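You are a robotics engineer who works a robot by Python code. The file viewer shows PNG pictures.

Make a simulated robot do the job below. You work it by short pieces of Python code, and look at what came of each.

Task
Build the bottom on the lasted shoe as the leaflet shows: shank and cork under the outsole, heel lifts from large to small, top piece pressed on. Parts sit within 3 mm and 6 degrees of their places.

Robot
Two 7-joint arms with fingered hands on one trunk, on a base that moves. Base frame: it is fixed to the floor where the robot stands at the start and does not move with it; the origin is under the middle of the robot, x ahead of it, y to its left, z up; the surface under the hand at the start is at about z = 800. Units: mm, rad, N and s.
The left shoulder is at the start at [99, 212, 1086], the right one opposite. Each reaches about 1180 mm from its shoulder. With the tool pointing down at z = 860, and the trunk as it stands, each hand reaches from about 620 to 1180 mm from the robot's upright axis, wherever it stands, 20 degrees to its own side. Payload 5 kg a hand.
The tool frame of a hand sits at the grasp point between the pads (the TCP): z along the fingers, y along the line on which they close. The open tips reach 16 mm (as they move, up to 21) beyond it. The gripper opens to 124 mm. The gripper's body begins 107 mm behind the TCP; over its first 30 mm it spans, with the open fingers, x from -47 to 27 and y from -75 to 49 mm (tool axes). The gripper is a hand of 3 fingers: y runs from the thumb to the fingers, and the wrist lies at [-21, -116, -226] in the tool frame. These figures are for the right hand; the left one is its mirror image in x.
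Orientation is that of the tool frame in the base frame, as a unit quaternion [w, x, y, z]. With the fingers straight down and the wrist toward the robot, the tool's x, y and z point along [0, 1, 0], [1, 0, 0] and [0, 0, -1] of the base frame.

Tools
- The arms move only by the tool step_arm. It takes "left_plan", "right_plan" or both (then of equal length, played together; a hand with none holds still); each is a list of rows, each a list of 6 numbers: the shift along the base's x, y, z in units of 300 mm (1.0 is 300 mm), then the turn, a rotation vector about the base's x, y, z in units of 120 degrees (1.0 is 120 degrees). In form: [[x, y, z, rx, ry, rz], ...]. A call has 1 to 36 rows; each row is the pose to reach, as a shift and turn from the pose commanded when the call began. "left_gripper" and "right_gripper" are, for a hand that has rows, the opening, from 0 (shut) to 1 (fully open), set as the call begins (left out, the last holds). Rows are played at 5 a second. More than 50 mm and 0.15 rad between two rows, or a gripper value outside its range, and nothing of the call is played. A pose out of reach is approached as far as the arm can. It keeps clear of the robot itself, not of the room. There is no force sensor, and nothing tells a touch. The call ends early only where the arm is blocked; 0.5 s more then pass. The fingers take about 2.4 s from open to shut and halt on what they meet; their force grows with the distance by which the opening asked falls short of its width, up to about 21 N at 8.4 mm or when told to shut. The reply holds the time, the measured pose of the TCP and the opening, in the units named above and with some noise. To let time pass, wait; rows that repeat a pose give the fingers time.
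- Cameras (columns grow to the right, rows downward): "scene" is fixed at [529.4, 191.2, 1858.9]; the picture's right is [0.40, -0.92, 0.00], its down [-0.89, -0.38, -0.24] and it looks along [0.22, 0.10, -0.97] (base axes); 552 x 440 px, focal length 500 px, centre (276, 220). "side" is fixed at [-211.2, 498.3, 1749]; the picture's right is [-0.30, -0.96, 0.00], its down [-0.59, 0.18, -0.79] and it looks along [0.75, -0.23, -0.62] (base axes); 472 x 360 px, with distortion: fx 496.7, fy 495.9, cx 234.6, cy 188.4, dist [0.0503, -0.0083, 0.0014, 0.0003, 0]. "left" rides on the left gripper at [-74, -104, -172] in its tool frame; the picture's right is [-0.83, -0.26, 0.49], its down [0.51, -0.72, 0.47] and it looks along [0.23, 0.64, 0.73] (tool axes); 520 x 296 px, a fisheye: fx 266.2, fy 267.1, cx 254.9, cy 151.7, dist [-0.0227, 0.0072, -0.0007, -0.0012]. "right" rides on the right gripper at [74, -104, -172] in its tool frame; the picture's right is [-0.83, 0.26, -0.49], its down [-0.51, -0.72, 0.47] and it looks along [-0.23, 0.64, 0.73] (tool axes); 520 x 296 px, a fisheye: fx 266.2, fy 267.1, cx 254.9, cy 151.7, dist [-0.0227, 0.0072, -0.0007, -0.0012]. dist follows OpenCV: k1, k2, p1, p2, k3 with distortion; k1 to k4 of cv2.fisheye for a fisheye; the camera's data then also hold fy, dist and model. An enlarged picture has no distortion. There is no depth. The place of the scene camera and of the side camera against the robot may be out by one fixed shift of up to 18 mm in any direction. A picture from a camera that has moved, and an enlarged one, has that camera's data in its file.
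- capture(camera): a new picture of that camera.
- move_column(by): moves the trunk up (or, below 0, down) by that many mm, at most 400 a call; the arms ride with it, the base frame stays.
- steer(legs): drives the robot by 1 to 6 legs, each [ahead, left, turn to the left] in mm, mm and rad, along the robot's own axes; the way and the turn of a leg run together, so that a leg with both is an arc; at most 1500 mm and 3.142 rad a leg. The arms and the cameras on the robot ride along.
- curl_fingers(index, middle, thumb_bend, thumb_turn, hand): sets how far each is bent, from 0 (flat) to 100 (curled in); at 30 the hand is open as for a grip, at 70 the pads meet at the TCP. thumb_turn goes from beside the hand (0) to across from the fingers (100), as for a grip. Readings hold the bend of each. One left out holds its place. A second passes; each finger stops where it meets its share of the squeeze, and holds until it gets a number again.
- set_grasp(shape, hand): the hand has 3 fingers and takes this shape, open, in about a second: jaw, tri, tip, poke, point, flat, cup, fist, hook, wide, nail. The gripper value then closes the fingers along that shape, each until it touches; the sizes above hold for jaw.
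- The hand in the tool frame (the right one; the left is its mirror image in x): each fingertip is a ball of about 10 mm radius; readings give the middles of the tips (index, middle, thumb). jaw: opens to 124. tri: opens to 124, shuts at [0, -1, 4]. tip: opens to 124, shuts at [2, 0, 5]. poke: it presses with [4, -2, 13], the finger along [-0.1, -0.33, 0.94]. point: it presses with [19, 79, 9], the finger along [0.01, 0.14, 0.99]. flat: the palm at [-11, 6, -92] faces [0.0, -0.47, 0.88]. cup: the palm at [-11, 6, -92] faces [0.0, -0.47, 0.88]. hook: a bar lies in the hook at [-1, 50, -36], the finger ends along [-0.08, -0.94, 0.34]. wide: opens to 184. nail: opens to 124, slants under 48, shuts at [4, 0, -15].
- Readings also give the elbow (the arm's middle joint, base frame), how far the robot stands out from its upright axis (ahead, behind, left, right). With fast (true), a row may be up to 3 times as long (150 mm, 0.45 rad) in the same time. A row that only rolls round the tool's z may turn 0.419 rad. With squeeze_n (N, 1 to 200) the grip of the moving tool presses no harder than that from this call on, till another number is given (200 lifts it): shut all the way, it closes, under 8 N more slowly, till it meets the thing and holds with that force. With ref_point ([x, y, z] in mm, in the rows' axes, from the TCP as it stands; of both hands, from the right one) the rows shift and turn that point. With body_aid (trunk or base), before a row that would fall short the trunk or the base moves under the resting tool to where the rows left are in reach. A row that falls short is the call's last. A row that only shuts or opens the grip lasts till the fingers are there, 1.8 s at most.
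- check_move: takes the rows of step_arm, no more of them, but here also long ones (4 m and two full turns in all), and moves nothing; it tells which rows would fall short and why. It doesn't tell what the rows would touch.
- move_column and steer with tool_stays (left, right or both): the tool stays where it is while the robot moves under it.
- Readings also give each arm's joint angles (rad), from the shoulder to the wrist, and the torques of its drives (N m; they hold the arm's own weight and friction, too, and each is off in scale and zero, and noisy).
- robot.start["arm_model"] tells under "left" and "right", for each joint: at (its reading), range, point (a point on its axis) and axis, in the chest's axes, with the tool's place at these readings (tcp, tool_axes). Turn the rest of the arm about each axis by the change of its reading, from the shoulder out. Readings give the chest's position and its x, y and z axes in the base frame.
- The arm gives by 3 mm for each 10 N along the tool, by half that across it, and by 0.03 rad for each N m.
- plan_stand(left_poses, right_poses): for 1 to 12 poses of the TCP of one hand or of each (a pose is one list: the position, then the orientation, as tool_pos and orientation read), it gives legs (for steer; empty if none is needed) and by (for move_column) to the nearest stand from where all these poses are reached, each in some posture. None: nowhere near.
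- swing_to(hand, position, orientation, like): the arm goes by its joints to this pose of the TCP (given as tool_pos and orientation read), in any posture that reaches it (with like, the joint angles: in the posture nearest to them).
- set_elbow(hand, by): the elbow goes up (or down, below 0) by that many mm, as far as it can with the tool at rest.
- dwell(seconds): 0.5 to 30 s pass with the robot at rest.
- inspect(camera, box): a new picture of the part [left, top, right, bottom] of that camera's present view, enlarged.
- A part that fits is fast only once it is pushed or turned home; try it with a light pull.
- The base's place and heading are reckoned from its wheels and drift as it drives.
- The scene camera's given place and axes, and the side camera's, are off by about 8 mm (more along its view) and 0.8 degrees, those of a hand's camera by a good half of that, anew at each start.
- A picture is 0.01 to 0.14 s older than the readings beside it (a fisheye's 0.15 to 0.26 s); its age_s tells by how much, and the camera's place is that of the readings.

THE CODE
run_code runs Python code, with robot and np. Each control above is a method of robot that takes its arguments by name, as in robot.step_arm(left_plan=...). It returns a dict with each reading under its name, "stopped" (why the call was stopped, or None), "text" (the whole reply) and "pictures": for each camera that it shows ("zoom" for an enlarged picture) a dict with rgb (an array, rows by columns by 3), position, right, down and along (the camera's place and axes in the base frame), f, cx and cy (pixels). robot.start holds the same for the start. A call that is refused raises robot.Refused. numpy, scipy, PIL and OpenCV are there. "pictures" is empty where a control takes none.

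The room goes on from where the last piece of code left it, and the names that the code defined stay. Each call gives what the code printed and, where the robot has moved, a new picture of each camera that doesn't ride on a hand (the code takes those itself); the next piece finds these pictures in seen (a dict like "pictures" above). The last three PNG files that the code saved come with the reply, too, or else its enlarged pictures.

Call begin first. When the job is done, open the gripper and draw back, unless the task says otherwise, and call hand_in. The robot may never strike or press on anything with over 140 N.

Request:
begin()

```text
The code runs in /workdir/runs/start0.
time_s: 0.0
left_tool_pos: [456.9, 471.2, 1208.7]
left_orientation: [0.0, 0.707, 0.707, 0.0]
left_opening: 123.9
left_shape: jaw
left_bend: [30.0, 30.0, 30.0, 97.0]
left_fingertips: [[-9.0, 71.1, 4.6], [16.5, 71.3, 5.8], [-0.4, -72.0, 2.2]]
left_joint angles: [0.675, 1.548, 0.927, 2.133, 1.733, -1.855, 0.569]
left_joint torques: [12.48, 34.96, 12.07, -3.79, -0.74, 1.17, 0.39]
left_elbow: [121.6, 691.4, 1105.6]
right_tool_pos: [739.4, -16.1, 1130.8]
right_orientation: [0.0, 0.707, 0.707, 0.0]
right_opening: 123.7
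right_shape: jaw
right_bend: [30.0, 30.0, 30.0, 97.0]
right_fingertips: [[9.3, 71.3, 4.7], [-15.8, 72.2, 5.0], [-0.4, -72.7, 2.2]]
right_joint angles: [2.152, 0.415, -0.892, 1.838, 0.998, -2.011, 1.07]
right_joint torques: [46.43, 1.21, 13.51, 1.26, -0.9, 0.83, 0.32]
right_elbow: [545.1, -381.7, 1084.9]
trunk travel left (down, up): [-275.0, 288.0]
robot x, y, heading: [-0.8, -0.4, 0.001]
stands out: [836.0, 297.0, 770.0, 468.0]
chest position: [83.1, -0.2, 1098.0]
chest axes: [[0.8074, 0.0, -0.59], [0.0, 1.0, 0.0], [0.59, 0.0, 0.8074]]
at 0 s; pictures: scene, side
```

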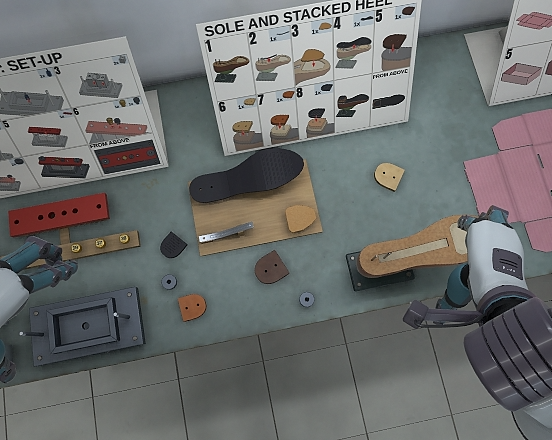

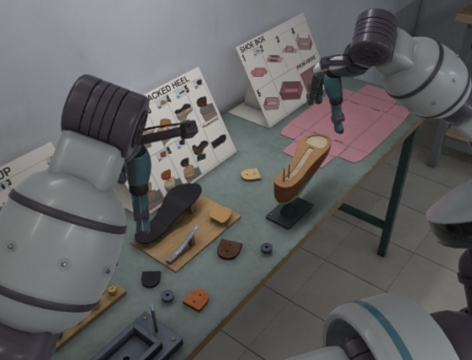

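```python
from PIL import Image
def save(p,name,scale=1):
    im=Image.fromarray(p['rgb'])
    if scale!=1: im=im.resize((int(im.width*scale),int(im.height*scale)),Image.LANCZOS)
    im.save(name)
r=robot.inspect(camera='scene',box=[195,0,425,160]); print(r['text']); save(r['pictures']['zoom'],'a.png'); print(r['pictures']['zoom']['rgb'].shape, {k:v for k,v in r['pictures']['zoom'].items() if k!='rgb'})
r=robot.inspect(camera='scene',box=[150,140,340,330]); save(r['pictures']['zoom'],'b.png')
r=robot.inspect(camera='scene',box=[330,150,490,310]); save(r['pictures']['zoom'],'c.png')
print(robot.start.keys())
print(robot.start['arm_model'])
```

```text
2.40 times; it has an f, cx and cy of its own
(440, 552, 3) {'position': array([ 529.4,  191.2, 1858.9]), 'right': array([ 0.3956, -0.9184,  0.    ]), 'down': array([-0.8915, -0.384 , -0.2402]), 'along': array([ 0.2206,  0.095 , -0.9707]), 'f': 1200.2, 'cx': 194.4, 'cy': 528.0, 'age_s': 0.029}
dict_keys(['stopped', 'text', 'time_s', 'left_tool_pos', 'left_orientation', 'left_opening', 'left_shape', 'left_bend', 'left_fingertips', 'left_joint angles', 'left_joint torques', 'left_elbow', 'right_tool_pos', 'right_orientation', 'right_opening', 'right_shape', 'right_bend', 'right_fingertips', 'right_joint angles', 'right_joint torques', 'right_elbow', 'trunk travel left (down, up)', 'robot x, y, heading', 'stands out', 'chest position', 'chest axes', 'pictures', 'arm_model'])
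{'left': {'at': [0.67597, 1.54846, 0.92642, 2.13209, 1.73241, -1.85494, 0.5688], 'range': [[-1.15192, 2.96706], [-0.40143, 2.56563], [-2.56563, 2.56563], [0.03491, 2.51327], [-2.86234, 2.86234], [-2.00713, 2.00713], [-3.00197, 3.00197]], 'point': [[20.0, 127.9, 0.0], [20.0, 211.7, 0.0], [22.0, 355.2, -2.5], [25.5, 690.6, 27.6], [20.6, 648.3, 167.0], [10.4, 493.0, 423.8], [63.0, 493.1, 407.9]], 'axis': [[0.0, -1.0, 0.0], [0.7801, 0.0, 0.6256], [-0.014, -0.9998, 0.0174], [0.9994, -0.0134, 0.0316], [0.034, 0.5171, -0.8553], [-0.156, -0.8425, -0.5156], [-0.9571, -0.0001, 0.2898]], 'slides': [False, False, False, False, False, False, False], 'tcp': [236.9, 471.7, 310.1], 'tool_axes': [[-0.0001, 1.0, 0.0], [0.8074, 0.0001, 0.59], [0.59, 0.0001, -0.8074]]}, 'right': {'at': [2.15269, 0.41609, -0.89256, 1.83696, 0.99763, -2.0101, 1.06901], 'range': [[-1.15192, 2.96706], [-0.40143, 2.56563], [-2.56563, 2.56563], [0.03491, 2.51327], [-2.86234, 2.86234], [-2.00713, 2.00713], [-3.00197, 3.00197]], 'point': [[20.0, -128.0, 0.0], [20.0, -211.7, 0.0], [129.7, -269.7, 72.2], [382.6, -379.5, 265.5], [368.7, -274.7, 365.9], [284.6, -36.4, 528.2], [337.2, -36.4, 512.2]], 'axis': [[0.0, -1.0, 0.0], [0.5497, 0.0, -0.8354], [0.7641, -0.4042, 0.5027], [-0.6399, -0.5739, 0.5111], [-0.2801, 0.7934, 0.5404], [0.2543, -0.4815, 0.8388], [0.9569, -0.0004, -0.2903]], 'slides': [False, False, False, False, False, False, False], 'tcp': [511.1, -15.2, 414.3], 'tool_axes': [[0.0006, 1.0, 0.0004], [0.8078, -0.0007, 0.5895], [0.5895, 0.0, -0.8078]]}}
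at 0 s; pictures: a.png, b.png, c.png
```

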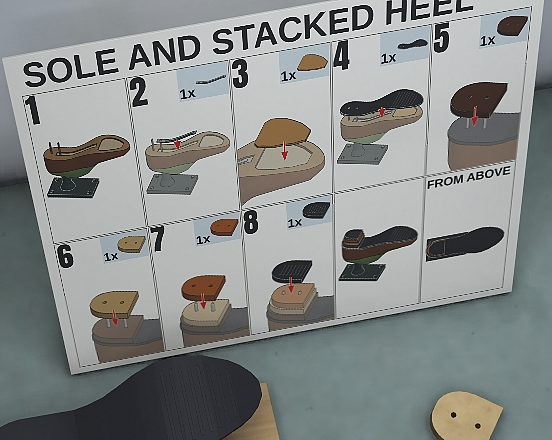

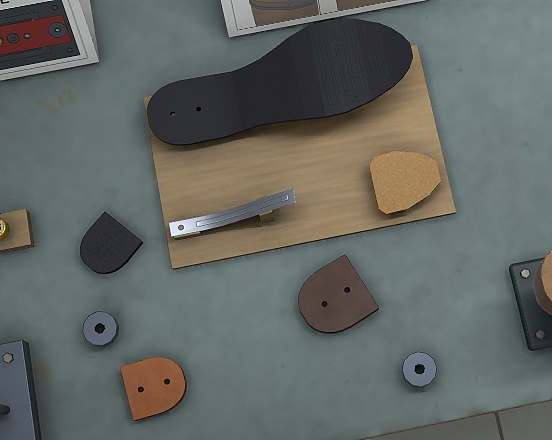

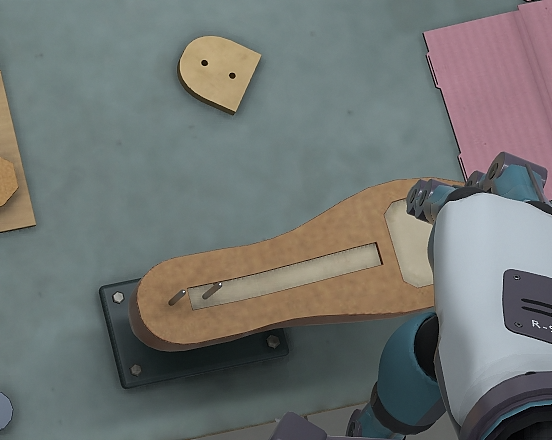

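```python
r=robot.inspect(camera='scene',box=[200,20,300,100]); save(r['pictures']['zoom'],'a.png',1.6)
r=robot.inspect(camera='scene',box=[290,5,420,95]); save(r['pictures']['zoom'],'b.png',1.6)
r=robot.inspect(camera='scene',box=[215,75,345,160]); save(r['pictures']['zoom'],'c.png',1.6)
```

```text
at 0 s; pictures: a.png, b.png, c.png
```

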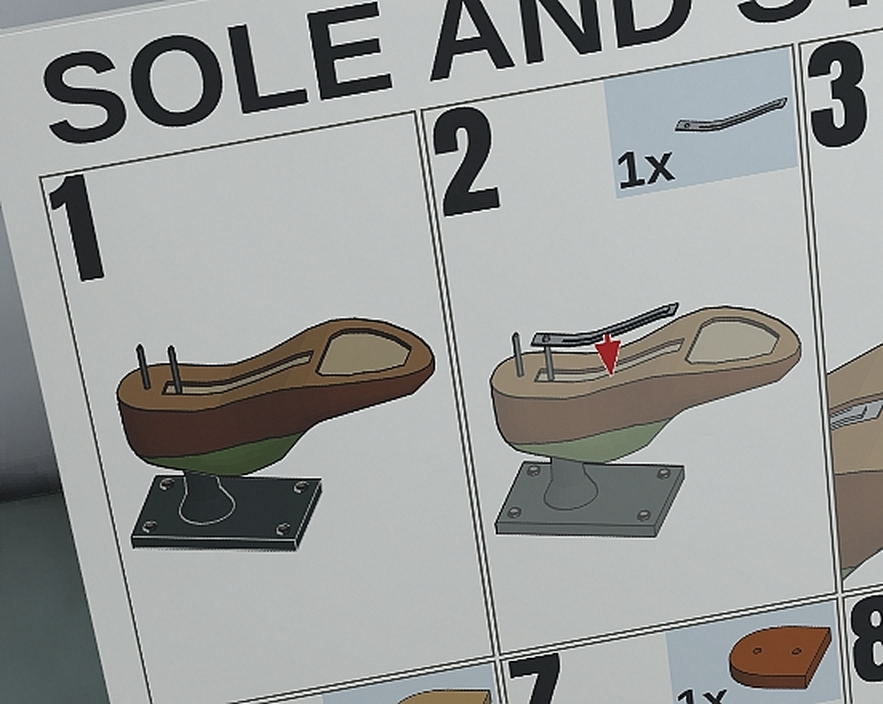

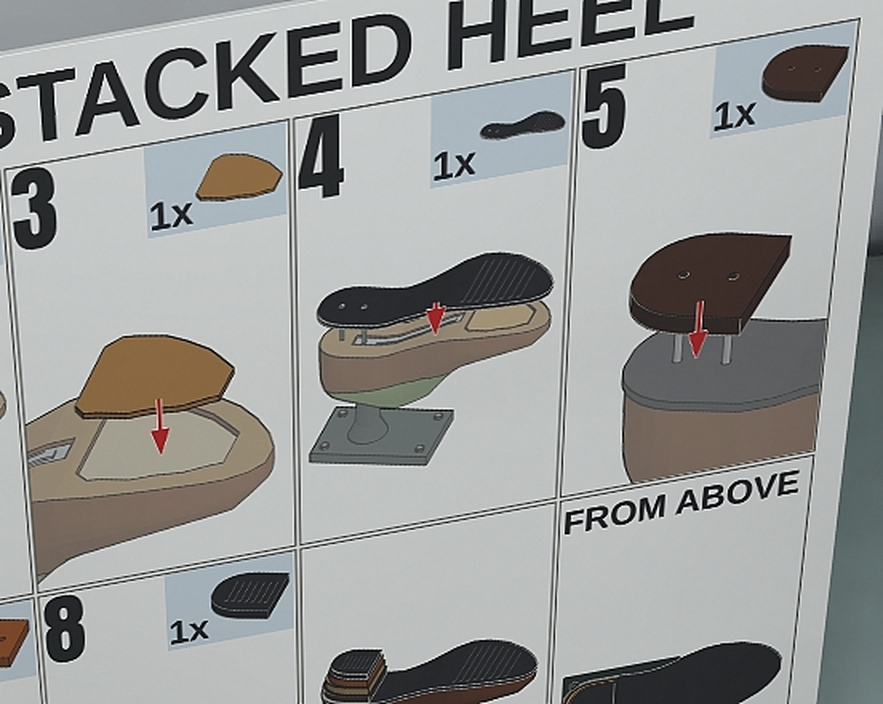

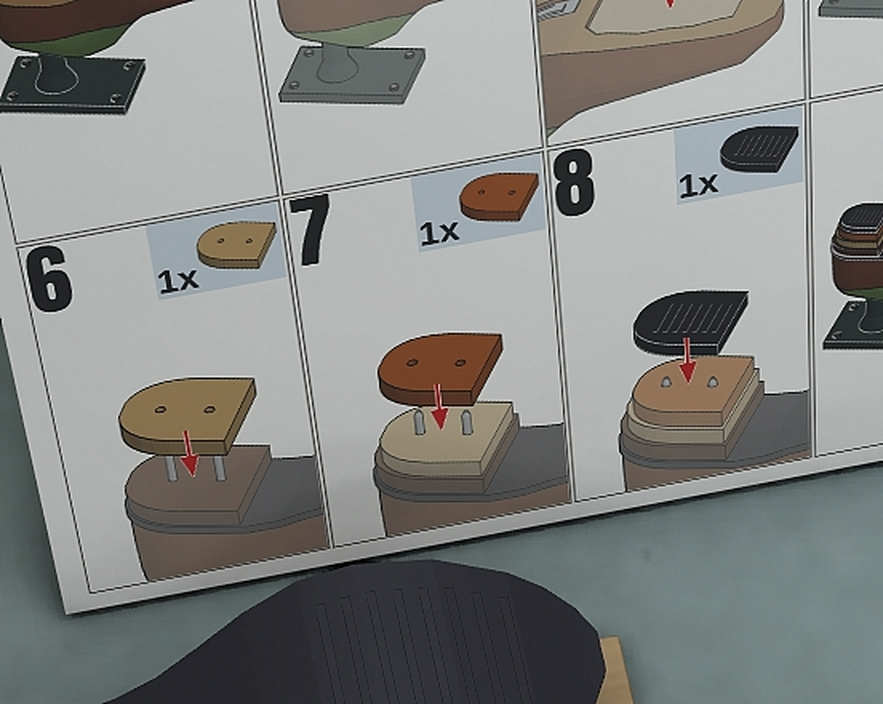

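```python
r=robot.inspect(camera='scene',box=[325,60,417,134]); save(r['pictures']['zoom'],'a.png',1.6)
r=robot.inspect(camera='side',box=[120,170,280,320]); save(r['pictures']['zoom'],'b.png',2)
r=robot.inspect(camera='side',box=[230,120,350,240]); save(r['pictures']['zoom'],'c.png',2)
```

```text
at 0 s; pictures: a.png, b.png, c.png
```

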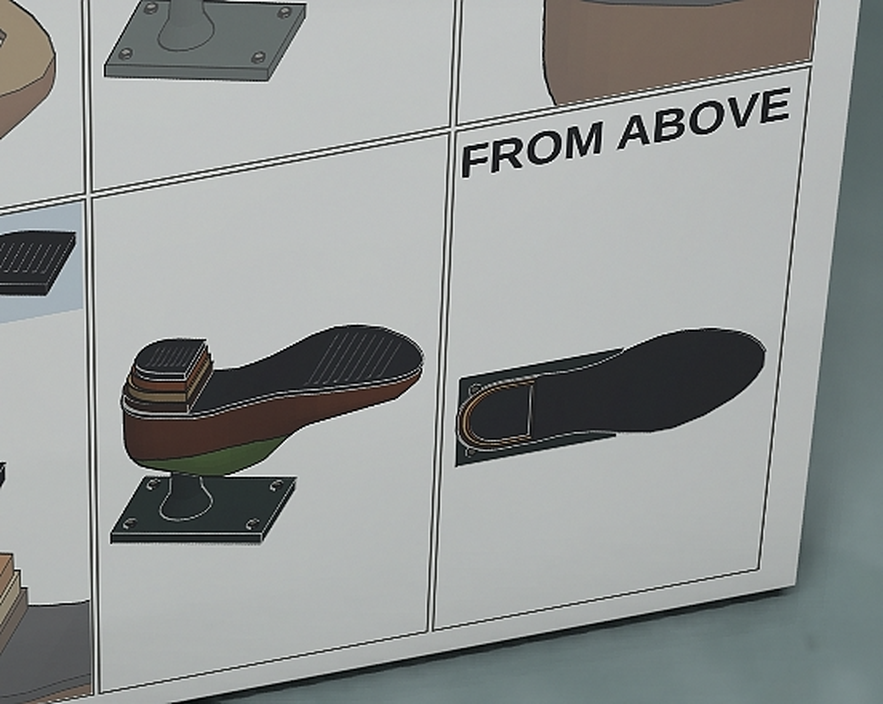

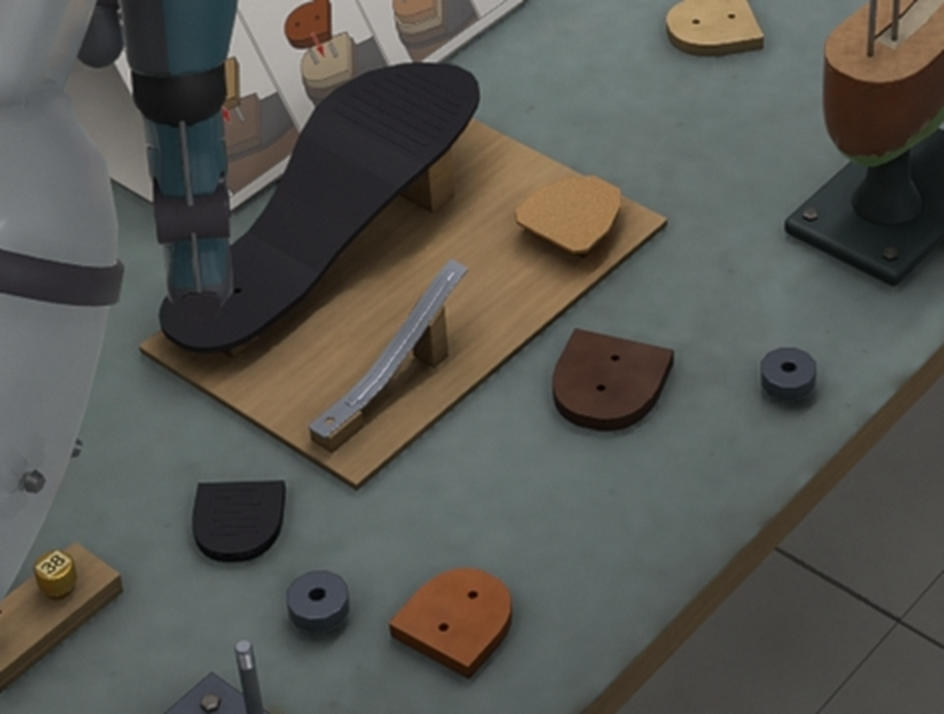

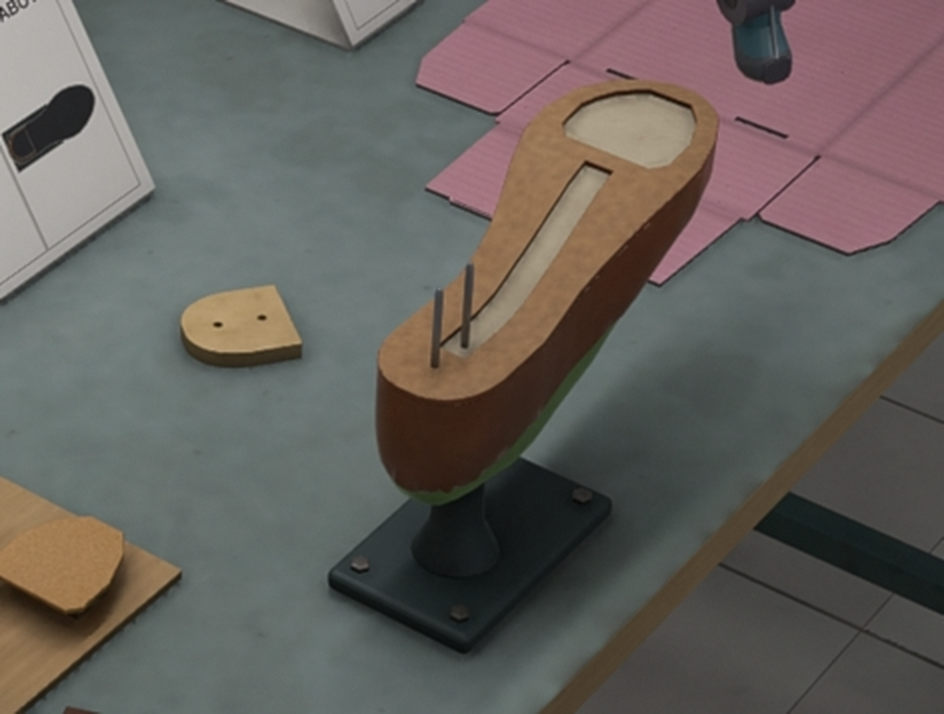

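```python
import cv2, json, pickle
from scipy.spatial.transform import Rotation as Rot
from scipy.optimize import least_squares
np.set_printoptions(precision=2,suppress=True,linewidth=160)
def ray(p,u,v):
    x=(u-p['cx'])/p['f']; y=(v-p['cy'])/p.get('fy',p['f'])
    if 'dist' in p and p['dist'] is not None:
        K=np.array([[p['f'],0,p['cx']],[0,p.get('fy',p['f']),p['cy']],[0,0,1.]])
        pt=np.array([[[u,v]]],float)
        if 'fish' in str(p.get('model','')):
            x,y=cv2.fisheye.undistortPoints(pt,K,np.array(p['dist'],float))[0,0]
        else:
            x,y=cv2.undistortPoints(pt,K,np.array(p['dist'],float))[0,0]
    d=np.array(p['along'])+x*np.array(p['right'])+y*np.array(p['down'])
    return np.array(p['position'],float),d/np.linalg.norm(d)
def onz(p,u,v,z):
    o,d=ray(p,u,v); return o+d*(z-o[2])/d[2]
def tri(rays):
    A=np.zeros((3,3));b=np.zeros(3)
    for o,d in rays:
        M=np.eye(3)-np.outer(d,d);A+=M;b+=M@o
    X=np.linalg.solve(A,b)
    return X,[float(np.linalg.norm(np.cross(X-o,d))) for o,d in rays]
def meta(p): return {k:v for k,v in p.items() if k!='rgb'}
rl=robot.capture(camera='left'); rr=robot.capture(camera='right')
print(rl['text']); print(meta(rl['pictures']['left'])); print(meta(rr['pictures']['right']))
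save(rl['pictures']['left'],'a.png',2); save(rr['pictures']['right'],'b.png',2)
S=robot.start['pictures']['scene']; D=robot.start['pictures']['side']
print(meta(S),meta(D))
for n,a,b in [('brown',(271,267),(229,249)),('tan',(389.5,176),(251,174)),('orange',(192,307),(196,297)),('black',(174,244),(151,278)),('cork',(301,218),(221,215)),('ring1',(307,299),(267,248)),('ring2',(169,282),(167,295))]:
    print(n,tri([ray(S,*a),ray(D,*b)]))
```

```text
taken
{'position': array([ 351.9,  397.9, 1381.5]), 'right': array([-0.26, -0.83, -0.49]), 'down': array([-0.72,  0.51, -0.47]), 'along': array([ 0.64,  0.23, -0.73]), 'f': 266.2, 'cx': 254.9, 'cy': 151.7, 'fy': 267.1, 'dist': array([-0.02,  0.01, -0.  , -0.  ]), 'model': 'fisheye', 'age_s': 0.169}
{'position': array([ 635.9,   58.9, 1302.8]), 'right': array([ 0.26, -0.83,  0.49]), 'down': array([-0.72, -0.51, -0.47]), 'along': array([ 0.64, -0.23, -0.73]), 'f': 266.2, 'cx': 254.9, 'cy': 151.7, 'fy': 267.1, 'dist': array([-0.02,  0.01, -0.  , -0.  ]), 'model': 'fisheye', 'age_s': 0.183}
{'position': array([ 529.4,  191.2, 1858.9]), 'right': array([ 0.4 , -0.92,  0.  ]), 'down': array([-0.89, -0.38, -0.24]), 'along': array([ 0.22,  0.1 , -0.97]), 'f': 500.1, 'cx': 276.0, 'cy': 220.0, 'age_s': 0.029} {'position': array([-211.2,  498.3, 1749. ]), 'right': array([-0.3 , -0.96,  0.  ]), 'down': array([-0.59,  0.18, -0.79]), 'along': array([ 0.75, -0.23, -0.62]), 'f': 496.7, 'cx': 234.6, 'cy': 188.4, 'fy': 495.9, 'dist': array([ 0.05, -0.01,  0.  ,  0.  ,  0.  ]), 'model': 'radial', 'age_s': 0.029}
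brown (array([661.3 , 252.68, 847.22]), [8.525069517375762, 8.525069517375607])
tan (array([935.48, 100.3 , 859.2 ]), [7.734324279557089, 7.734324279556875])
orange (array([526.71, 367.51, 855.45]), [4.781140857460329, 4.781140857460333])
black (array([627.15, 457.16, 843.2 ]), [7.1411132630509995, 7.1411132630510075])
cork (array([777.99, 237.78, 860.93]), [5.979148213477209, 5.979148213477117])
ring1 (array([630.09, 161.07, 852.91]), [8.298033162816381, 8.298033162816225])
ring2 (array([552.82, 430.27, 855.52]), [5.756174290846812, 5.756174290846687])
at 0 s; pictures: a.png, b.png
```

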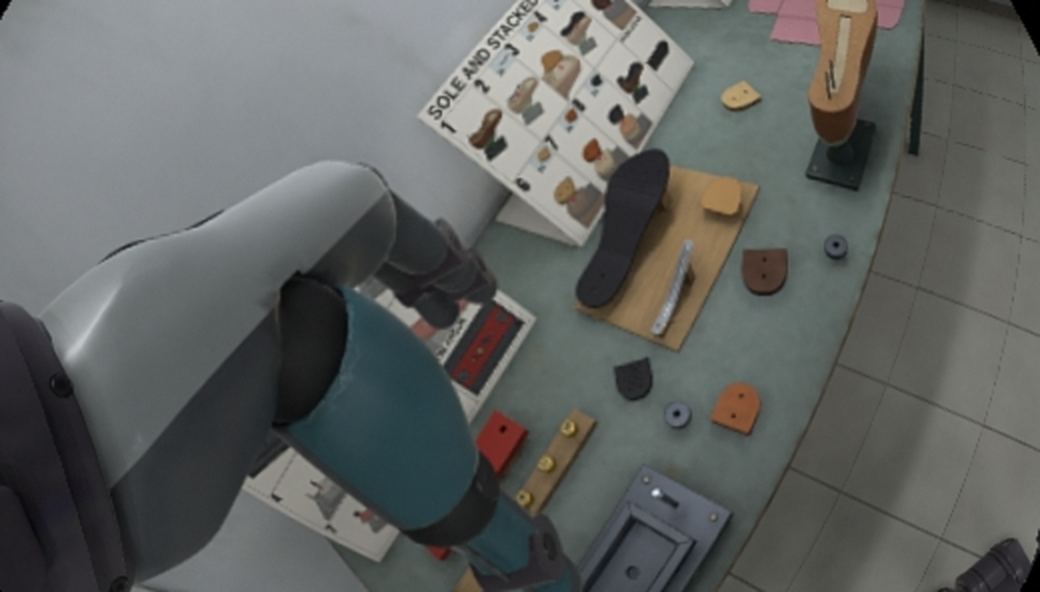

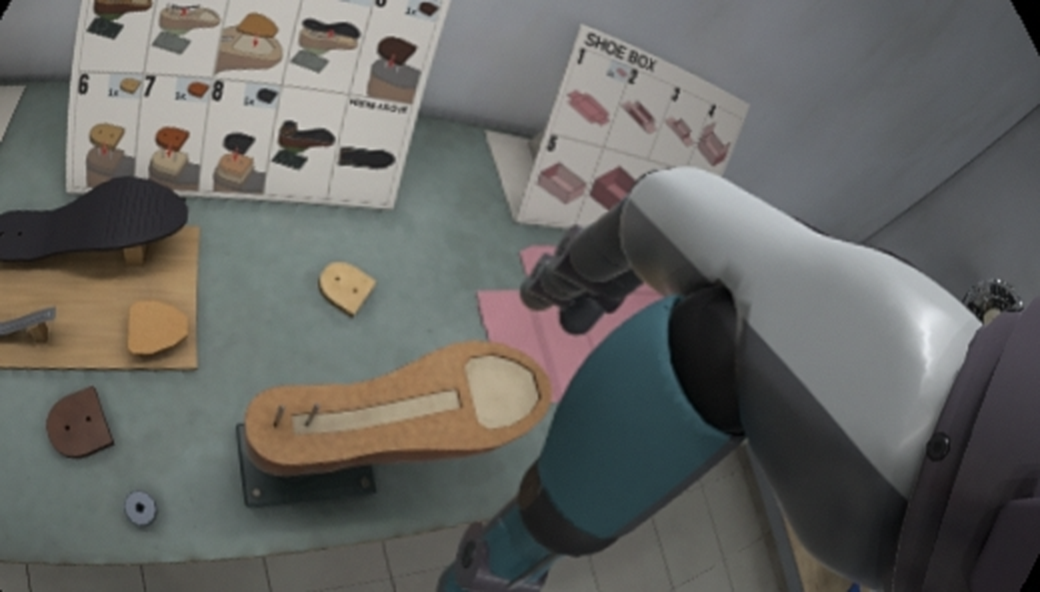

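```python
R0=np.array([[0,1,0],[1,0,0],[0,0,-1.]])  # columns: tool x,y,z
def Rz(deg): return Rot.from_euler('z',deg,degrees=True).as_matrix()
def Ryaw(deg): return Rz(deg)@R0
def q2R(q): return Rot.from_quat([q[1],q[2],q[3],q[0]]).as_matrix()
def R2q(R):
    q=Rot.from_matrix(R).as_quat(); return [float(q[3]),float(q[0]),float(q[1]),float(q[2])]
def pose7(p,R): return [float(x) for x in p]+R2q(R)
for n,uv,z in [('edge1',(0,385),830),('edge2',(440,297),830),('shank',(228,233),860),('sole',(245,180),870),('heel',(360,262),980),('toe',(470,237),1000),('leafL',(224,155),830),('leafR',(410,122),830),('leafTL',(196,24),1000)]:
    print(n,onz(S,*uv,z))
P=[pose7([690,350,860],Ryaw(38)),pose7([778,238,850],Ryaw(34)),pose7([800,370,870],Ryaw(34)),pose7([661,253,840],Ryaw(53)),pose7([935,100,840],Ryaw(-3)),pose7([527,368,840],Ryaw(40)),pose7([627,457,840],Ryaw(72)),pose7([690,60,1030],Ryaw(34)),pose7([800,-100,1030],Ryaw(34))]
r=robot.plan_stand(right_poses=P); print(r['text'])
for p in P:
    print(p[:3],robot.plan_stand(right_poses=[p])['text'],'|',robot.plan_stand(left_poses=[p])['text'])
```

```text
edge1 [243.39 656.83 830.  ]
edge2 [746.95 -79.68 830.  ]
shank [692.44 368.26 860.  ]
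sole [807.3  381.02 870.  ]
heel [717.6  110.03 980.  ]
toe [ 831.03  -49.5  1000.  ]
leafL [852.85 454.49 830.  ]
leafR [1087.83  106.72  830.  ]
leafTL [1025.91  575.71 1000.  ]
legs: [[75.0, 0.0, 0.0]]
by: 0.0
[690.0, 350.0, 860.0] legs: []
by: 0.0 | legs: []
by: 0.0
[778.0, 238.0, 850.0] legs: []
by: 0.0 | legs: []
by: 0.0
[800.0, 370.0, 870.0] legs: [[75.0, 0.0, 0.0]]
by: 0.0 | legs: []
by: 0.0
[661.0, 253.0, 840.0] legs: []
by: 0.0 | legs: []
by: 0.0
[935.0, 100.0, 840.0] legs: [[75.0, 0.0, 0.0]]
by: 0.0 | legs: []
by: 0.0
[527.0, 368.0, 840.0] legs: []
by: 0.0 | legs: []
by: 100.0
[627.0, 457.0, 840.0] legs: []
by: -100.0 | legs: []
by: 0.0
[690.0, 60.0, 1030.0] legs: []
by: 0.0 | legs: []
by: 0.0
[800.0, -100.0, 1030.0] legs: []
by: 0.0 | legs: []
by: 200.0
at 0 s; pictures: scene, side
```

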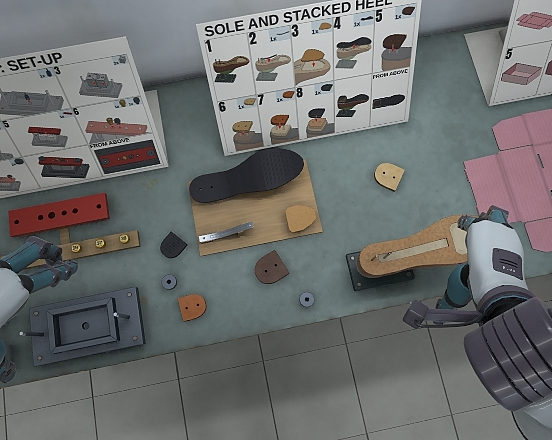

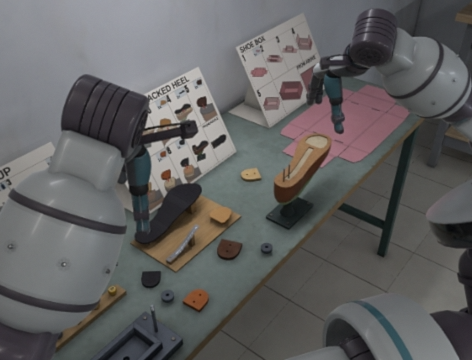

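```python
AM=robot.start['arm_model']
def rodr(a,t):
    K=np.array([[0,-a[2],a[1]],[a[2],0,-a[0]],[-a[1],a[0],0]]); return np.eye(3)+np.sin(t)*K+(1-np.cos(t))*K@K
def fk(hand,q,cp,cR,full=False):
    m=AM[hand]; R=np.eye(3); t=np.zeros(3); pts=[];axs=[]
    for i in range(7):
        a=np.array(m['axis'][i]);a=a/np.linalg.norm(a);p=np.array(m['point'][i])
        pts.append(cp+cR@(R@p+t)); axs.append(cR@R@a)
        Ri=rodr(a,q[i]-m['at'][i]); t=t+R@(p-Ri@p); R=R@Ri
    P=cp+cR@(R@np.array(m['tcp'])+t); RR=cR@R@np.array(m['tool_axes']).T
    return (P,RR,np.array(pts),np.array(axs)) if full else (P,RR)
st=robot.start
cp0=np.array(st['chest position']);cR0=np.array(st['chest axes']).T
print(fk('right',st['right_joint angles'],cp0,cR0))
def ik(hand,P,R,cp,cR,q0,it=80):
    rg=np.array(AM[hand]['range']);q=np.array(q0,float);mid=rg.mean(1);half=(rg[:,1]-rg[:,0])/2
    for k in range(it):
        p,r,pts,axs=fk(hand,q,cp,cR,True)
        e=np.r_[(P-p)/300,Rot.from_matrix(R@r.T).as_rotvec()]
        J=np.r_[np.cross(axs,p-pts).T/300,axs.T]
        Jp=J.T@np.linalg.inv(J@J.T+1e-3*np.eye(6))
        s=(q-mid)/half
        dq=Jp@e+(np.eye(7)-Jp@J)@(-0.25*s**5)*(k<it-8)
        n=np.abs(dq).max()
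        if n>0.3:dq*=0.3/n
        q=np.clip(q+dq,rg[:,0],rg[:,1])
    p,r=fk(hand,q,cp,cR)
    ok=np.linalg.norm(P-p)<1 and Rot.from_matrix(R@r.T).magnitude()<0.01
    return q,ok,float(np.min(np.minimum(q-rg[:,0],rg[:,1]-q)))
TH=34.4
def T2B(u,v,z): return Rz(TH)@np.array([u,v,z],float)
def B2T(p): return Rz(-TH)@np.array(p,float)
import time
t0=time.time()
def scan(hand,bu,bv,hd,pts,yaws):
    cp=T2B(bu,bv,0)+Rz(TH+hd)@cp0; cR=Rz(TH+hd)@cR0
    for n,p in pts.items():
        out=[]
        q=st[hand+'_joint angles']
        res={}
        for seq in ([y for y in yaws if y>=0],[y for y in yaws[::-1] if y<=0]):
            q=st[hand+'_joint angles']
            for y in seq:
                q,ok,mg=ik(hand,T2B(*p),Ryaw(TH+y),cp,cR,q,40); res[y]=('%4.2f'%mg if ok else '  - ')
        print('%7s'%n,' '.join(res[y] for y in yaws))
pts={'brown':(688,-165,835),'tan':(828,-446,835),'orange':(643,6,835),'black':(776,23,835),'cork':(776,-243,850),'shank':(779,-87,860),'sole':(881,-142,870),'heel':(654,-315,1040),'toe':(658,-510,1030)}
yaws=list(range(-120,121,20))
print('        '+' '.join('%4d'%y for y in yaws))
scan('right',-30,-180,0,pts,yaws)
print(); scan('left',-30,-180,0,pts,yaws)
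print(time.time()-t0)
```

```text
(array([ 739.54,  -14.7 , 1130.72]), array([[-0.,  1., -0.],
       [ 1.,  0.,  0.],
       [ 0., -0., -1.]]))
        -120 -100  -80  -60  -40  -20    0   20   40   60   80  100  120
  brown   -  0.00 0.20 0.21 0.25 0.34 0.45 0.47 0.52 0.60 0.72 0.68 0.54
    tan 0.09 0.13 0.18 0.27 0.39 0.55 0.70 0.83 0.87 0.76 0.59 0.42 0.25
 orange   -    -  0.14 0.21 0.25 0.31 0.40 0.57 0.59 0.65 0.75 0.71 0.63
  black   -  0.01 0.11 0.19 0.28 0.38 0.49 0.61 0.64 0.64 0.60 0.53 0.44
   cork 0.00 0.15 0.17 0.22 0.29 0.41 0.54 0.66 0.73 0.83 0.73 0.57 0.41
  shank 0.00 0.10 0.15 0.21 0.29 0.38 0.50 0.68 0.80 0.83 0.77 0.63 0.46
   sole   -  0.03 0.14 0.24 0.34 0.45 0.58 0.75 0.81 0.78 0.68 0.51 0.29
   heel   -  0.03 0.03 0.06 0.14 0.25 0.37 0.40 0.47 0.56 0.57 0.45 0.31
    toe   -    -    -  0.02 0.15 0.32 0.41 0.48 0.57 0.58 0.45 0.31 0.16

  brown 0.00 0.08 0.12 0.13 0.12 0.08 0.01   -    -    -    -    -    - 
    tan   -    -    -    -    -    -    -    -    -    -    -    -    - 
 orange 0.31 0.39 0.44 0.45 0.37 0.29 0.25 0.26 0.17 0.08 0.00   -    - 
  black 0.11 0.20 0.28 0.32 0.31 0.29 0.25 0.19 0.11 0.03   -    -    - 
   cork   -    -    -    -    -    -    -    -    -    -    -    -    - 
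  shank   -  0.07 0.14 0.17 0.17 0.14 0.09 0.02   -    -    -    -    - 
   sole   -    -    -    -    -    -    -    -    -    -    -    -    - 
   heel   -    -    -    -    -    -    -    -    -    -    -    -    - 
    toe   -    -    -    -    -    -    -    -    -    -    -    -    - 
6.631106853485107
at 0 s; pictures: none, as the robot has not moved
```

```python
PL=rl['pictures']['left'];PR=rr['pictures']['right']
print('pin1 tip',tri([ray(PR,281/2,409/2),ray(D,230+(439/2-38)/3.0+0,120+290/2/3.0)]))
z=robot.inspect(camera='side',box=[230,120,350,240])['pictures']['zoom']; z2=robot.inspect(camera='scene',box=[330,150,490,310])['pictures']['zoom']
print('pin1 tip',tri([ray(PR,281/2,409/2),ray(z,439/2,290/2),ray(z2,185,291)]))
print('pin2 tip',tri([ray(PR,316/2,406/2),ray(z,470/2,265/2),ray(z2,221,283)]))
print('slot end',tri([ray(PR,458/2,391/2),ray(z,584/2,161/2),ray(z2,377,242)]))
print('tan hole',tri([ray(PR,338/2,279/2),ray(z,218/2,324/2),ray(z2,204,63)]))
print('brown hole',tri([ray(PR,88/2,419/2),ray(PL,764/2,261/2)]))
```

```text
pin1 tip (array([ 729.73,   65.74, 1015.53]), [6.456530786030653, 6.45653078603063])
pin1 tip (array([ 733.96,   78.44, 1009.77]), [7.406922819205548, 4.3708019254155275, 11.43962558756622])
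pin2 tip (array([ 746.05,   60.31, 1011.65]), [6.168687244952608, 5.073891466624965, 10.86561321439589])
slot end (array([ 804.78,  -17.98, 1013.39]), [3.6031949564853694, 5.974300647012872, 9.419472534068609])
tan hole (array([944.42, 105.23, 847.25]), [10.904983124068531, 4.827055084058564, 14.652194115883653])
brown hole (array([696.23, 243.7 , 796.84]), [5.355194788423651, 5.355194788423848])
at 0 s; pictures: 033_zoom.png, 034_zoom.png
```

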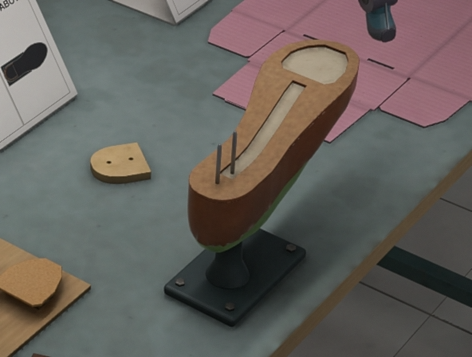

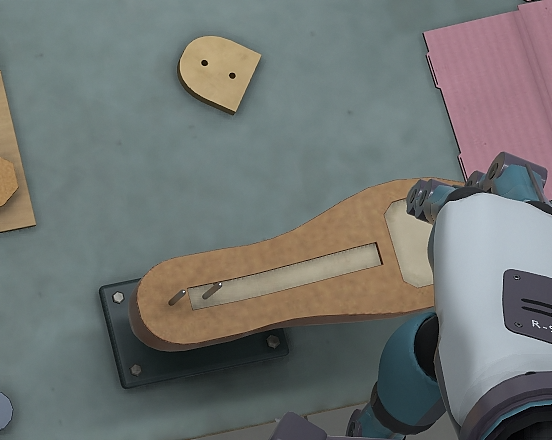

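```python
r=robot.steer(legs=[[77,-165,0],[0,0,0.6]]); print(r['text'])
```

```text
time_s: 3.9
left_tool_pos: [193.3, 483.0, 1208.8]
left_orientation: [0.0, 0.47, 0.883, 0.0]
left_opening: 123.9
left_shape: jaw
left_bend: [30.0, 30.0, 30.0, 97.0]
left_fingertips: [[-9.0, 71.1, 4.6], [16.5, 71.3, 5.8], [-0.4, -72.0, 2.2]]
left_joint angles: [0.675, 1.548, 0.927, 2.133, 1.733, -1.855, 0.569]
left_joint torques: [12.06, 35.21, 11.86, -4.18, -0.72, 1.03, 0.34]
left_elbow: [-206.3, 476.5, 1107.3]
right_tool_pos: [700.8, 236.8, 1131.1]
right_orientation: [0.0, 0.47, 0.883, 0.0]
right_opening: 123.6
right_shape: jaw
right_bend: [30.0, 30.0, 30.0, 97.0]
right_fingertips: [[9.3, 71.3, 4.7], [-15.8, 72.2, 5.0], [-0.4, -72.7, 2.2]]
right_joint angles: [2.154, 0.415, -0.892, 1.836, 0.998, -2.011, 1.068]
right_joint torques: [45.09, 0.59, 13.02, 1.23, -0.87, 0.76, 0.23]
right_elbow: [747.2, -172.3, 1088.3]
trunk travel left (down, up): [-275.0, 288.0]
robot x, y, heading: [77.5, -164.0, 0.59]
stands out: [836.0, 297.0, 770.0, 469.0]
chest position: [146.9, -118.1, 1097.6]
chest axes: [[0.6689, 0.4518, -0.5903], [-0.5594, 0.8289, 0.0006], [0.4896, 0.3298, 0.8072]]
at 4 s; pictures: scene, side
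```

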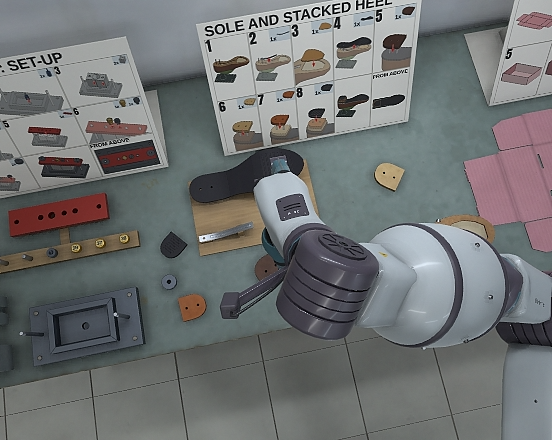

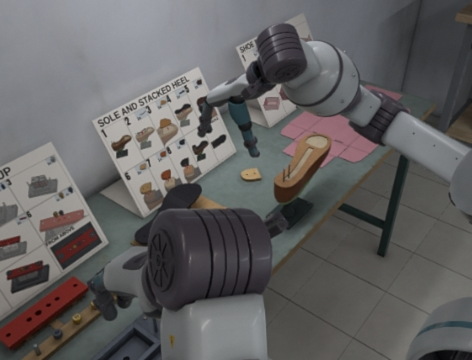

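```python
r=robot.move_column(by=250); print(r['text'])
```

```text
time_s: 7.6
left_tool_pos: [193.9, 485.3, 1456.4]
left_orientation: [-0.002, 0.47, 0.883, -0.002]
left_opening: 123.9
left_shape: jaw
left_bend: [30.0, 30.0, 30.0, 97.0]
left_fingertips: [[-9.0, 71.1, 4.6], [16.5, 71.3, 5.8], [-0.4, -72.0, 2.2]]
left_joint angles: [0.634, 1.7, 0.4, 2.051, 1.737, -1.62, 0.525]
left_joint torques: [14.77, 31.85, 13.98, -3.88, -0.64, 1.04, 0.52]
left_elbow: [-271.8, 423.9, 1422.0]
right_tool_pos: [700.1, 239.0, 1377.0]
right_orientation: [-0.002, 0.469, 0.883, -0.002]
right_opening: 123.6
right_shape: jaw
right_bend: [30.0, 30.0, 30.0, 97.0]
right_fingertips: [[9.3, 71.3, 4.7], [-15.8, 72.2, 5.0], [-0.4, -72.7, 2.2]]
right_joint angles: [1.719, 0.328, -0.801, 1.674, 0.833, -1.991, 0.892]
right_joint torques: [48.86, 0.87, 12.59, 4.31, -0.83, 0.88, 0.17]
right_elbow: [680.2, -169.0, 1311.8]
trunk travel left (down, up): [-525.0, 38.0]
robot x, y, heading: [77.5, -163.9, 0.59]
stands out: [838.0, 260.0, 769.0, 432.0]
chest position: [92.7, -154.0, 1345.8]
chest axes: [[0.7986, 0.5395, -0.2667], [-0.5598, 0.8286, -0.0001], [0.221, 0.1494, 0.9638]]
at 8 s; pictures: scene, side
```

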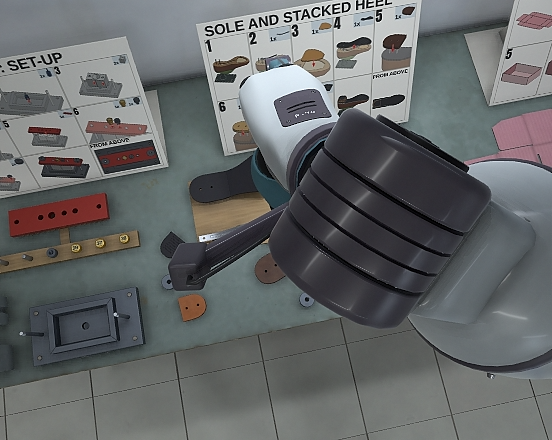

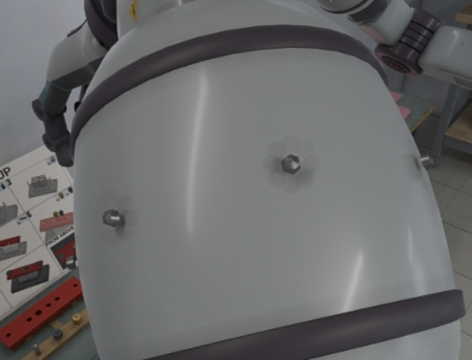

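```python
BT=Rz(TH)   # table frame -> base frame
def RT(yaw): return Rz(yaw)@R0     # tool orientation in table frame
last=r
def upd(r):
    global last
    if 'right_tool_pos' in r: last=r
    return r
def cur(hand,r=None):
    r=r or last
    return BT.T@np.array(r[hand+'_tool_pos']), BT.T@q2R(r[hand+'_orientation'])
def ypr(R):
    return Rot.from_matrix(R@R0.T).as_euler('ZYX',degrees=True)
def status(hands=('left','right')):
    for h in hands:
        p,R=cur(h); print(h,'P',p,'ypr',ypr(R),'open',last[h+'_opening'],'elbow',B2T(last[h+'_elbow']),'q',np.array(last[h+'_joint angles']))
def rows_for(dp,dR,n,ease=False):
    rv=BT@Rot.from_matrix(dR).as_rotvec(); dpb=BT@np.array(dp,float)
    out=[]
    for i in range(1,n+1):
        s=i/n
        out.append([float(x) for x in np.r_[dpb*s/300, rv*s/np.radians(120)]])
    return out
def rel(hand,dp,dR=np.eye(3),step=35,astep=0.10,hold=0,**kw):
    ang=Rot.from_matrix(dR).magnitude()
    n=max(1,int(np.ceil(np.linalg.norm(dp)/step)),int(np.ceil(ang/astep)))
    assert n+hold<=36,n
    rows=rows_for(dp,dR,n); rows+= [rows[-1]]*hold
    r=upd(robot.step_arm(**{hand+'_plan':rows},**kw))
    if r['stopped']: print('STOPPED',r['stopped'])
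    ex=[l for l in r['text'].split('\n') if not any(l.startswith(k) for k in ('time_s','left_','right_','trunk','robot x','stands','chest'))]
    if ex: print(ex)
    return r
def goto(hand,P,R=None,**kw):
    p,r=cur(hand)
    if R is None: R=r
    return rel(hand,np.array(P,float)-p,R@r.T,**kw)
def chk(hand,P,R=None):
    p,r=cur(hand)
    if R is None: R=r
    return robot.check_move(**{hand+'_plan':rows_for(np.array(P,float)-p,R@r.T,8)})['text']
status()
print(last['right_orientation'],last['right_tool_pos'])
print(chk('left',[520,200,1150],RT(-30)))
print(chk('right',[660,-330,1180],RT(0)))
```

```text
left P [ 434.17  290.88 1456.4 ] ypr [-0.45  0.31  0.09] open 123.9 elbow [  15.22  503.32 1422.  ] q [ 0.63  1.7   0.4   2.05  1.74 -1.62  0.53]
right P [ 712.69 -198.33 1377.  ] ypr [-0.35  0.31  0.09] open 123.6 elbow [ 465.76 -523.73 1311.8 ] q [ 1.72  0.33 -0.8   1.67  0.83 -1.99  0.89]
[-0.002, 0.469, 0.883, -0.002] [700.1, 239.0, 1377.0]
every row is in reach
left fingertips at the last pose, as now bent (base frame): [[387.0, 453.0, 1149.0], [385.0, 478.0, 1148.0], [244.0, 451.0, 1150.0]]
every row is in reach
right fingertips at the last pose, as now bent (base frame): [[784.0, 146.0, 1180.0], [799.0, 126.0, 1179.0], [671.0, 58.0, 1182.0]]
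at 8 s; pictures: scene, side
```

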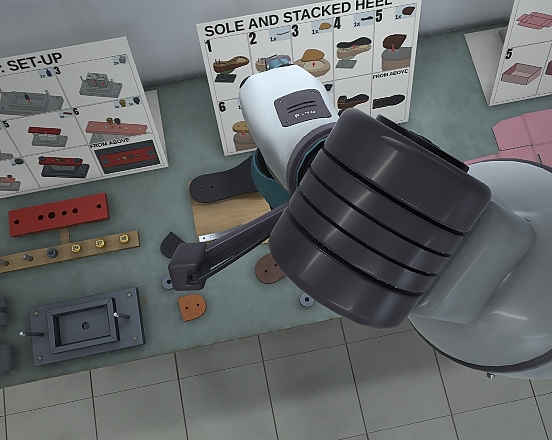

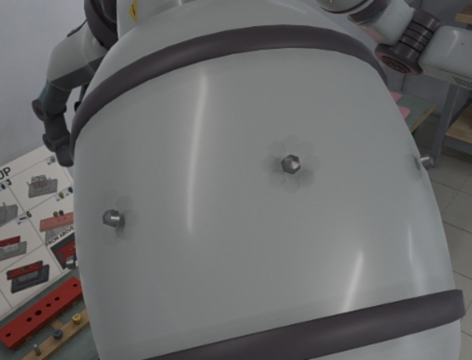

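```python
goto('left',[520,200,1150],RT(-30)); goto('right',[660,-330,1180],RT(0)); status()
r=upd(robot.set_elbow(hand='right',by=120)); print(r['text'][:200]); status()
pl=robot.capture(camera='left')['pictures']['left']; pr=robot.capture(camera='right')['pictures']['right']
save(pl,'a.png',2); save(pr,'b.png',2)
```

```text
["left joints allow a turn about the tool's z of: [3.316, -1.396]"]
["right joints allow a turn about the tool's z of: [2.269, -3.84]"]
left P [ 516.1   196.72 1152.  ] ypr [-29.78  -0.24  -0.09] open 123.9 elbow [  78.28  488.15 1201.8 ] q [ 0.48  1.25  0.07  2.19  1.4  -1.34  0.11]
right P [ 658.05 -332.65 1179.7 ] ypr [-0.35 -0.1   0.05] open 123.6 elbow [ 344.75 -718.17 1249.1 ] q [ 1.52  0.81 -1.03  2.05  0.92 -1.64  1.04]
time_s: 13.7
left_tool_pos: [313.9, 455.4, 1151.0]
left_orientation: [0.003, 0.678, 0.735, 0.0]
left_opening: 123.9
left_shape: jaw
left_bend: [30.0, 30.0, 30.0, 97.0]
left_fingertips: [[-9.0, 71.1, 4
left P [ 516.29  198.41 1151.  ] ypr [-29.78  -0.23  -0.25] open 123.9 elbow [  78.28  488.15 1201.8 ] q [ 0.48  1.25  0.06  2.19  1.4  -1.34  0.11]
right P [ 657.52 -330.23 1179.6 ] ypr [-0.35  0.    0.  ] open 123.6 elbow [ 335.18 -740.82 1367.6 ] q [ 1.92  0.88 -1.52  2.05  1.07 -1.39  1.2 ]
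at 14 s; pictures: scene, side, a.png, b.png
```

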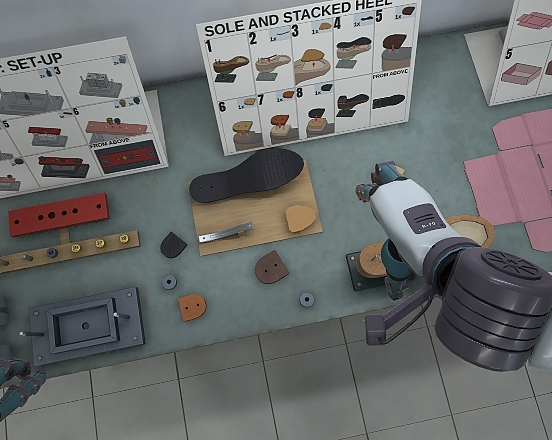

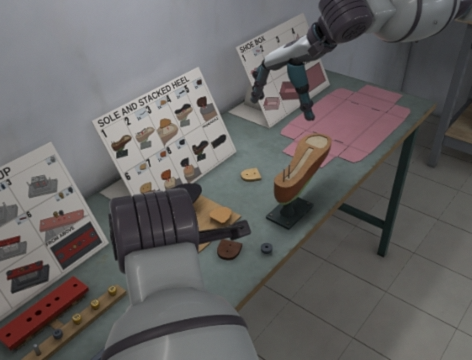

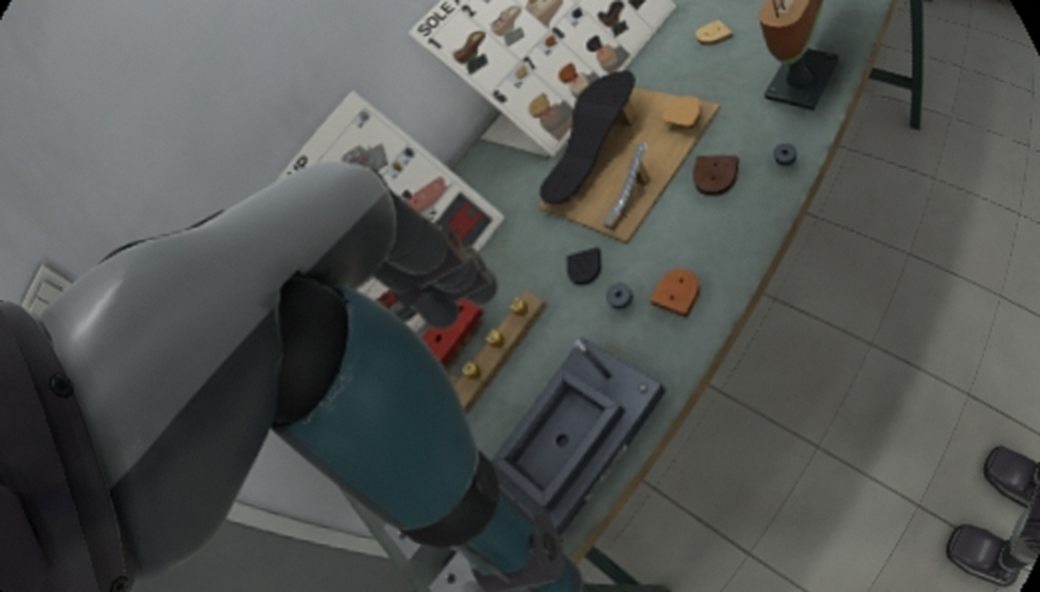

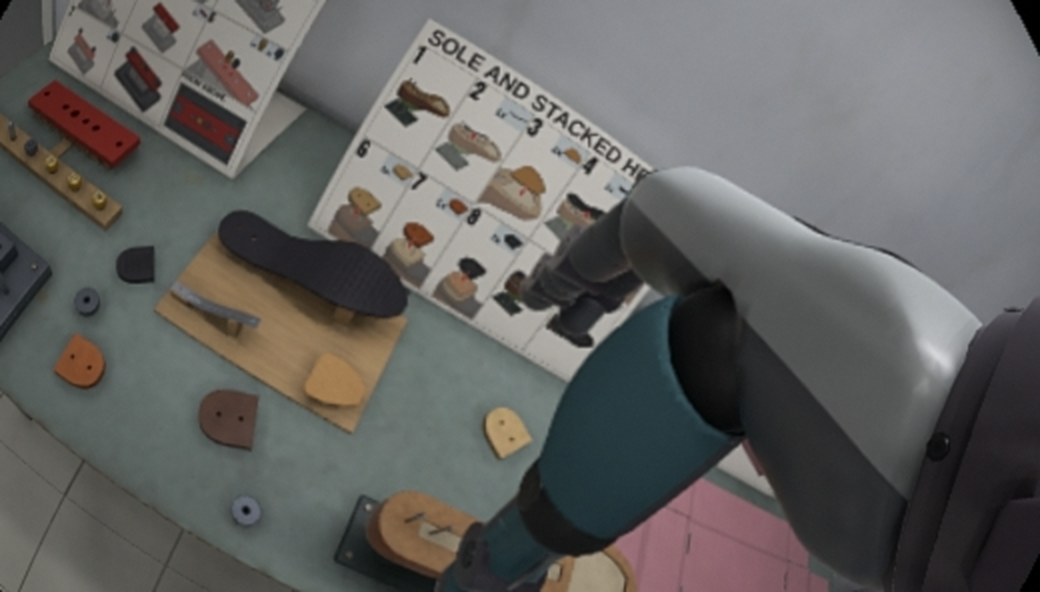

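```python
def proj_raw(p,Xb):
    d=np.array(Xb,float)-p['position']; x,y,z=d@p['right'],d@p['down'],d@p['along']
    if p.get('model')=='fisheye':
        rr_=np.hypot(x,y); th=np.arctan2(rr_,z); k=p['dist']
        td=th*(1+k[0]*th**2+k[1]*th**4+k[2]*th**6+k[3]*th**8)
        return np.array([p['cx']+p['f']*td*x/rr_,p['cy']+p['fy']*td*y/rr_])
    x/=z;y/=z
    if p.get('model')=='radial':
        k=p['dist'];r2=x*x+y*y;s=1+k[0]*r2+k[1]*r2*r2
        x,y=x*s+2*k[2]*x*y+k[3]*(r2+2*x*x),y*s+k[2]*(r2+2*y*y)+2*k[3]*x*y
    return np.array([p['cx']+p['f']*x,p['cy']+p.get('fy',p['f'])*y])
np.set_printoptions(precision=4)
r=robot.inspect(camera='right',box=[70,185,157,234]); z=r['pictures']['zoom']; print(r['text'],r.keys(),meta(z),z['rgb'].shape); print(meta(pr)); save(z,'a.png',2)
r=robot.inspect(camera='right',box=[170,235,257,284]); z2=r['pictures']['zoom']; print(r['text'],meta(z2)); save(z2,'b.png',2)
for i in range(5):
    p=robot.capture(camera='right')['pictures']['right']; print(p['position'],p['along'],p['right'])
np.set_printoptions(precision=2)
```

```text
3.95 times; it has an f, cx and cy of its own dict_keys(['stopped', 'text', '3.95 times; it has an f, cx and cy of its own', 'pictures']) {'position': array([ 600.7,  103.2, 1350.6]), 'right': array([ 0.6818, -0.5402,  0.4933]), 'down': array([-0.3131, -0.8249, -0.4707]), 'along': array([ 0.6612,  0.1665, -0.7316]), 'f': 1050.7, 'cx': 928.2, 'cy': -15.1, 'age_s': 0.197} (520, 520, 3)
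{'position': array([ 600.7,  103.2, 1350.6]), 'right': array([ 0.6818, -0.5402,  0.4933]), 'down': array([-0.3131, -0.8249, -0.4707]), 'along': array([ 0.6612,  0.1665, -0.7316]), 'f': 266.2, 'cx': 254.9, 'cy': 151.7, 'fy': 267.1, 'dist': array([-0.0227,  0.0072, -0.0007, -0.0012]), 'model': 'fisheye', 'age_s': 0.197}
5.23 times; it has an f, cx and cy of its own {'position': array([ 600.7,  103.2, 1350.6]), 'right': array([ 0.6818, -0.5402,  0.4933]), 'down': array([-0.3131, -0.8249, -0.4707]), 'along': array([ 0.6612,  0.1665, -0.7316]), 'f': 1393.0, 'cx': 508.1, 'cy': -360.1, 'age_s': 0.197}
[ 600.7  103.2 1350.6] [ 0.6612  0.1665 -0.7316] [ 0.6818 -0.5402  0.4933]
[ 600.7  103.2 1350.6] [ 0.6612  0.1665 -0.7316] [ 0.6818 -0.5402  0.4933]
[ 600.7  103.2 1350.6] [ 0.6612  0.1665 -0.7316] [ 0.6818 -0.5402  0.4933]
[ 600.7  103.2 1350.6] [ 0.6612  0.1665 -0.7316] [ 0.6818 -0.5402  0.4933]
[ 600.7  103.2 1350.6] [ 0.6612  0.1665 -0.7316] [ 0.6818 -0.5402  0.4933]
at 14 s; pictures: a.png, b.png
```

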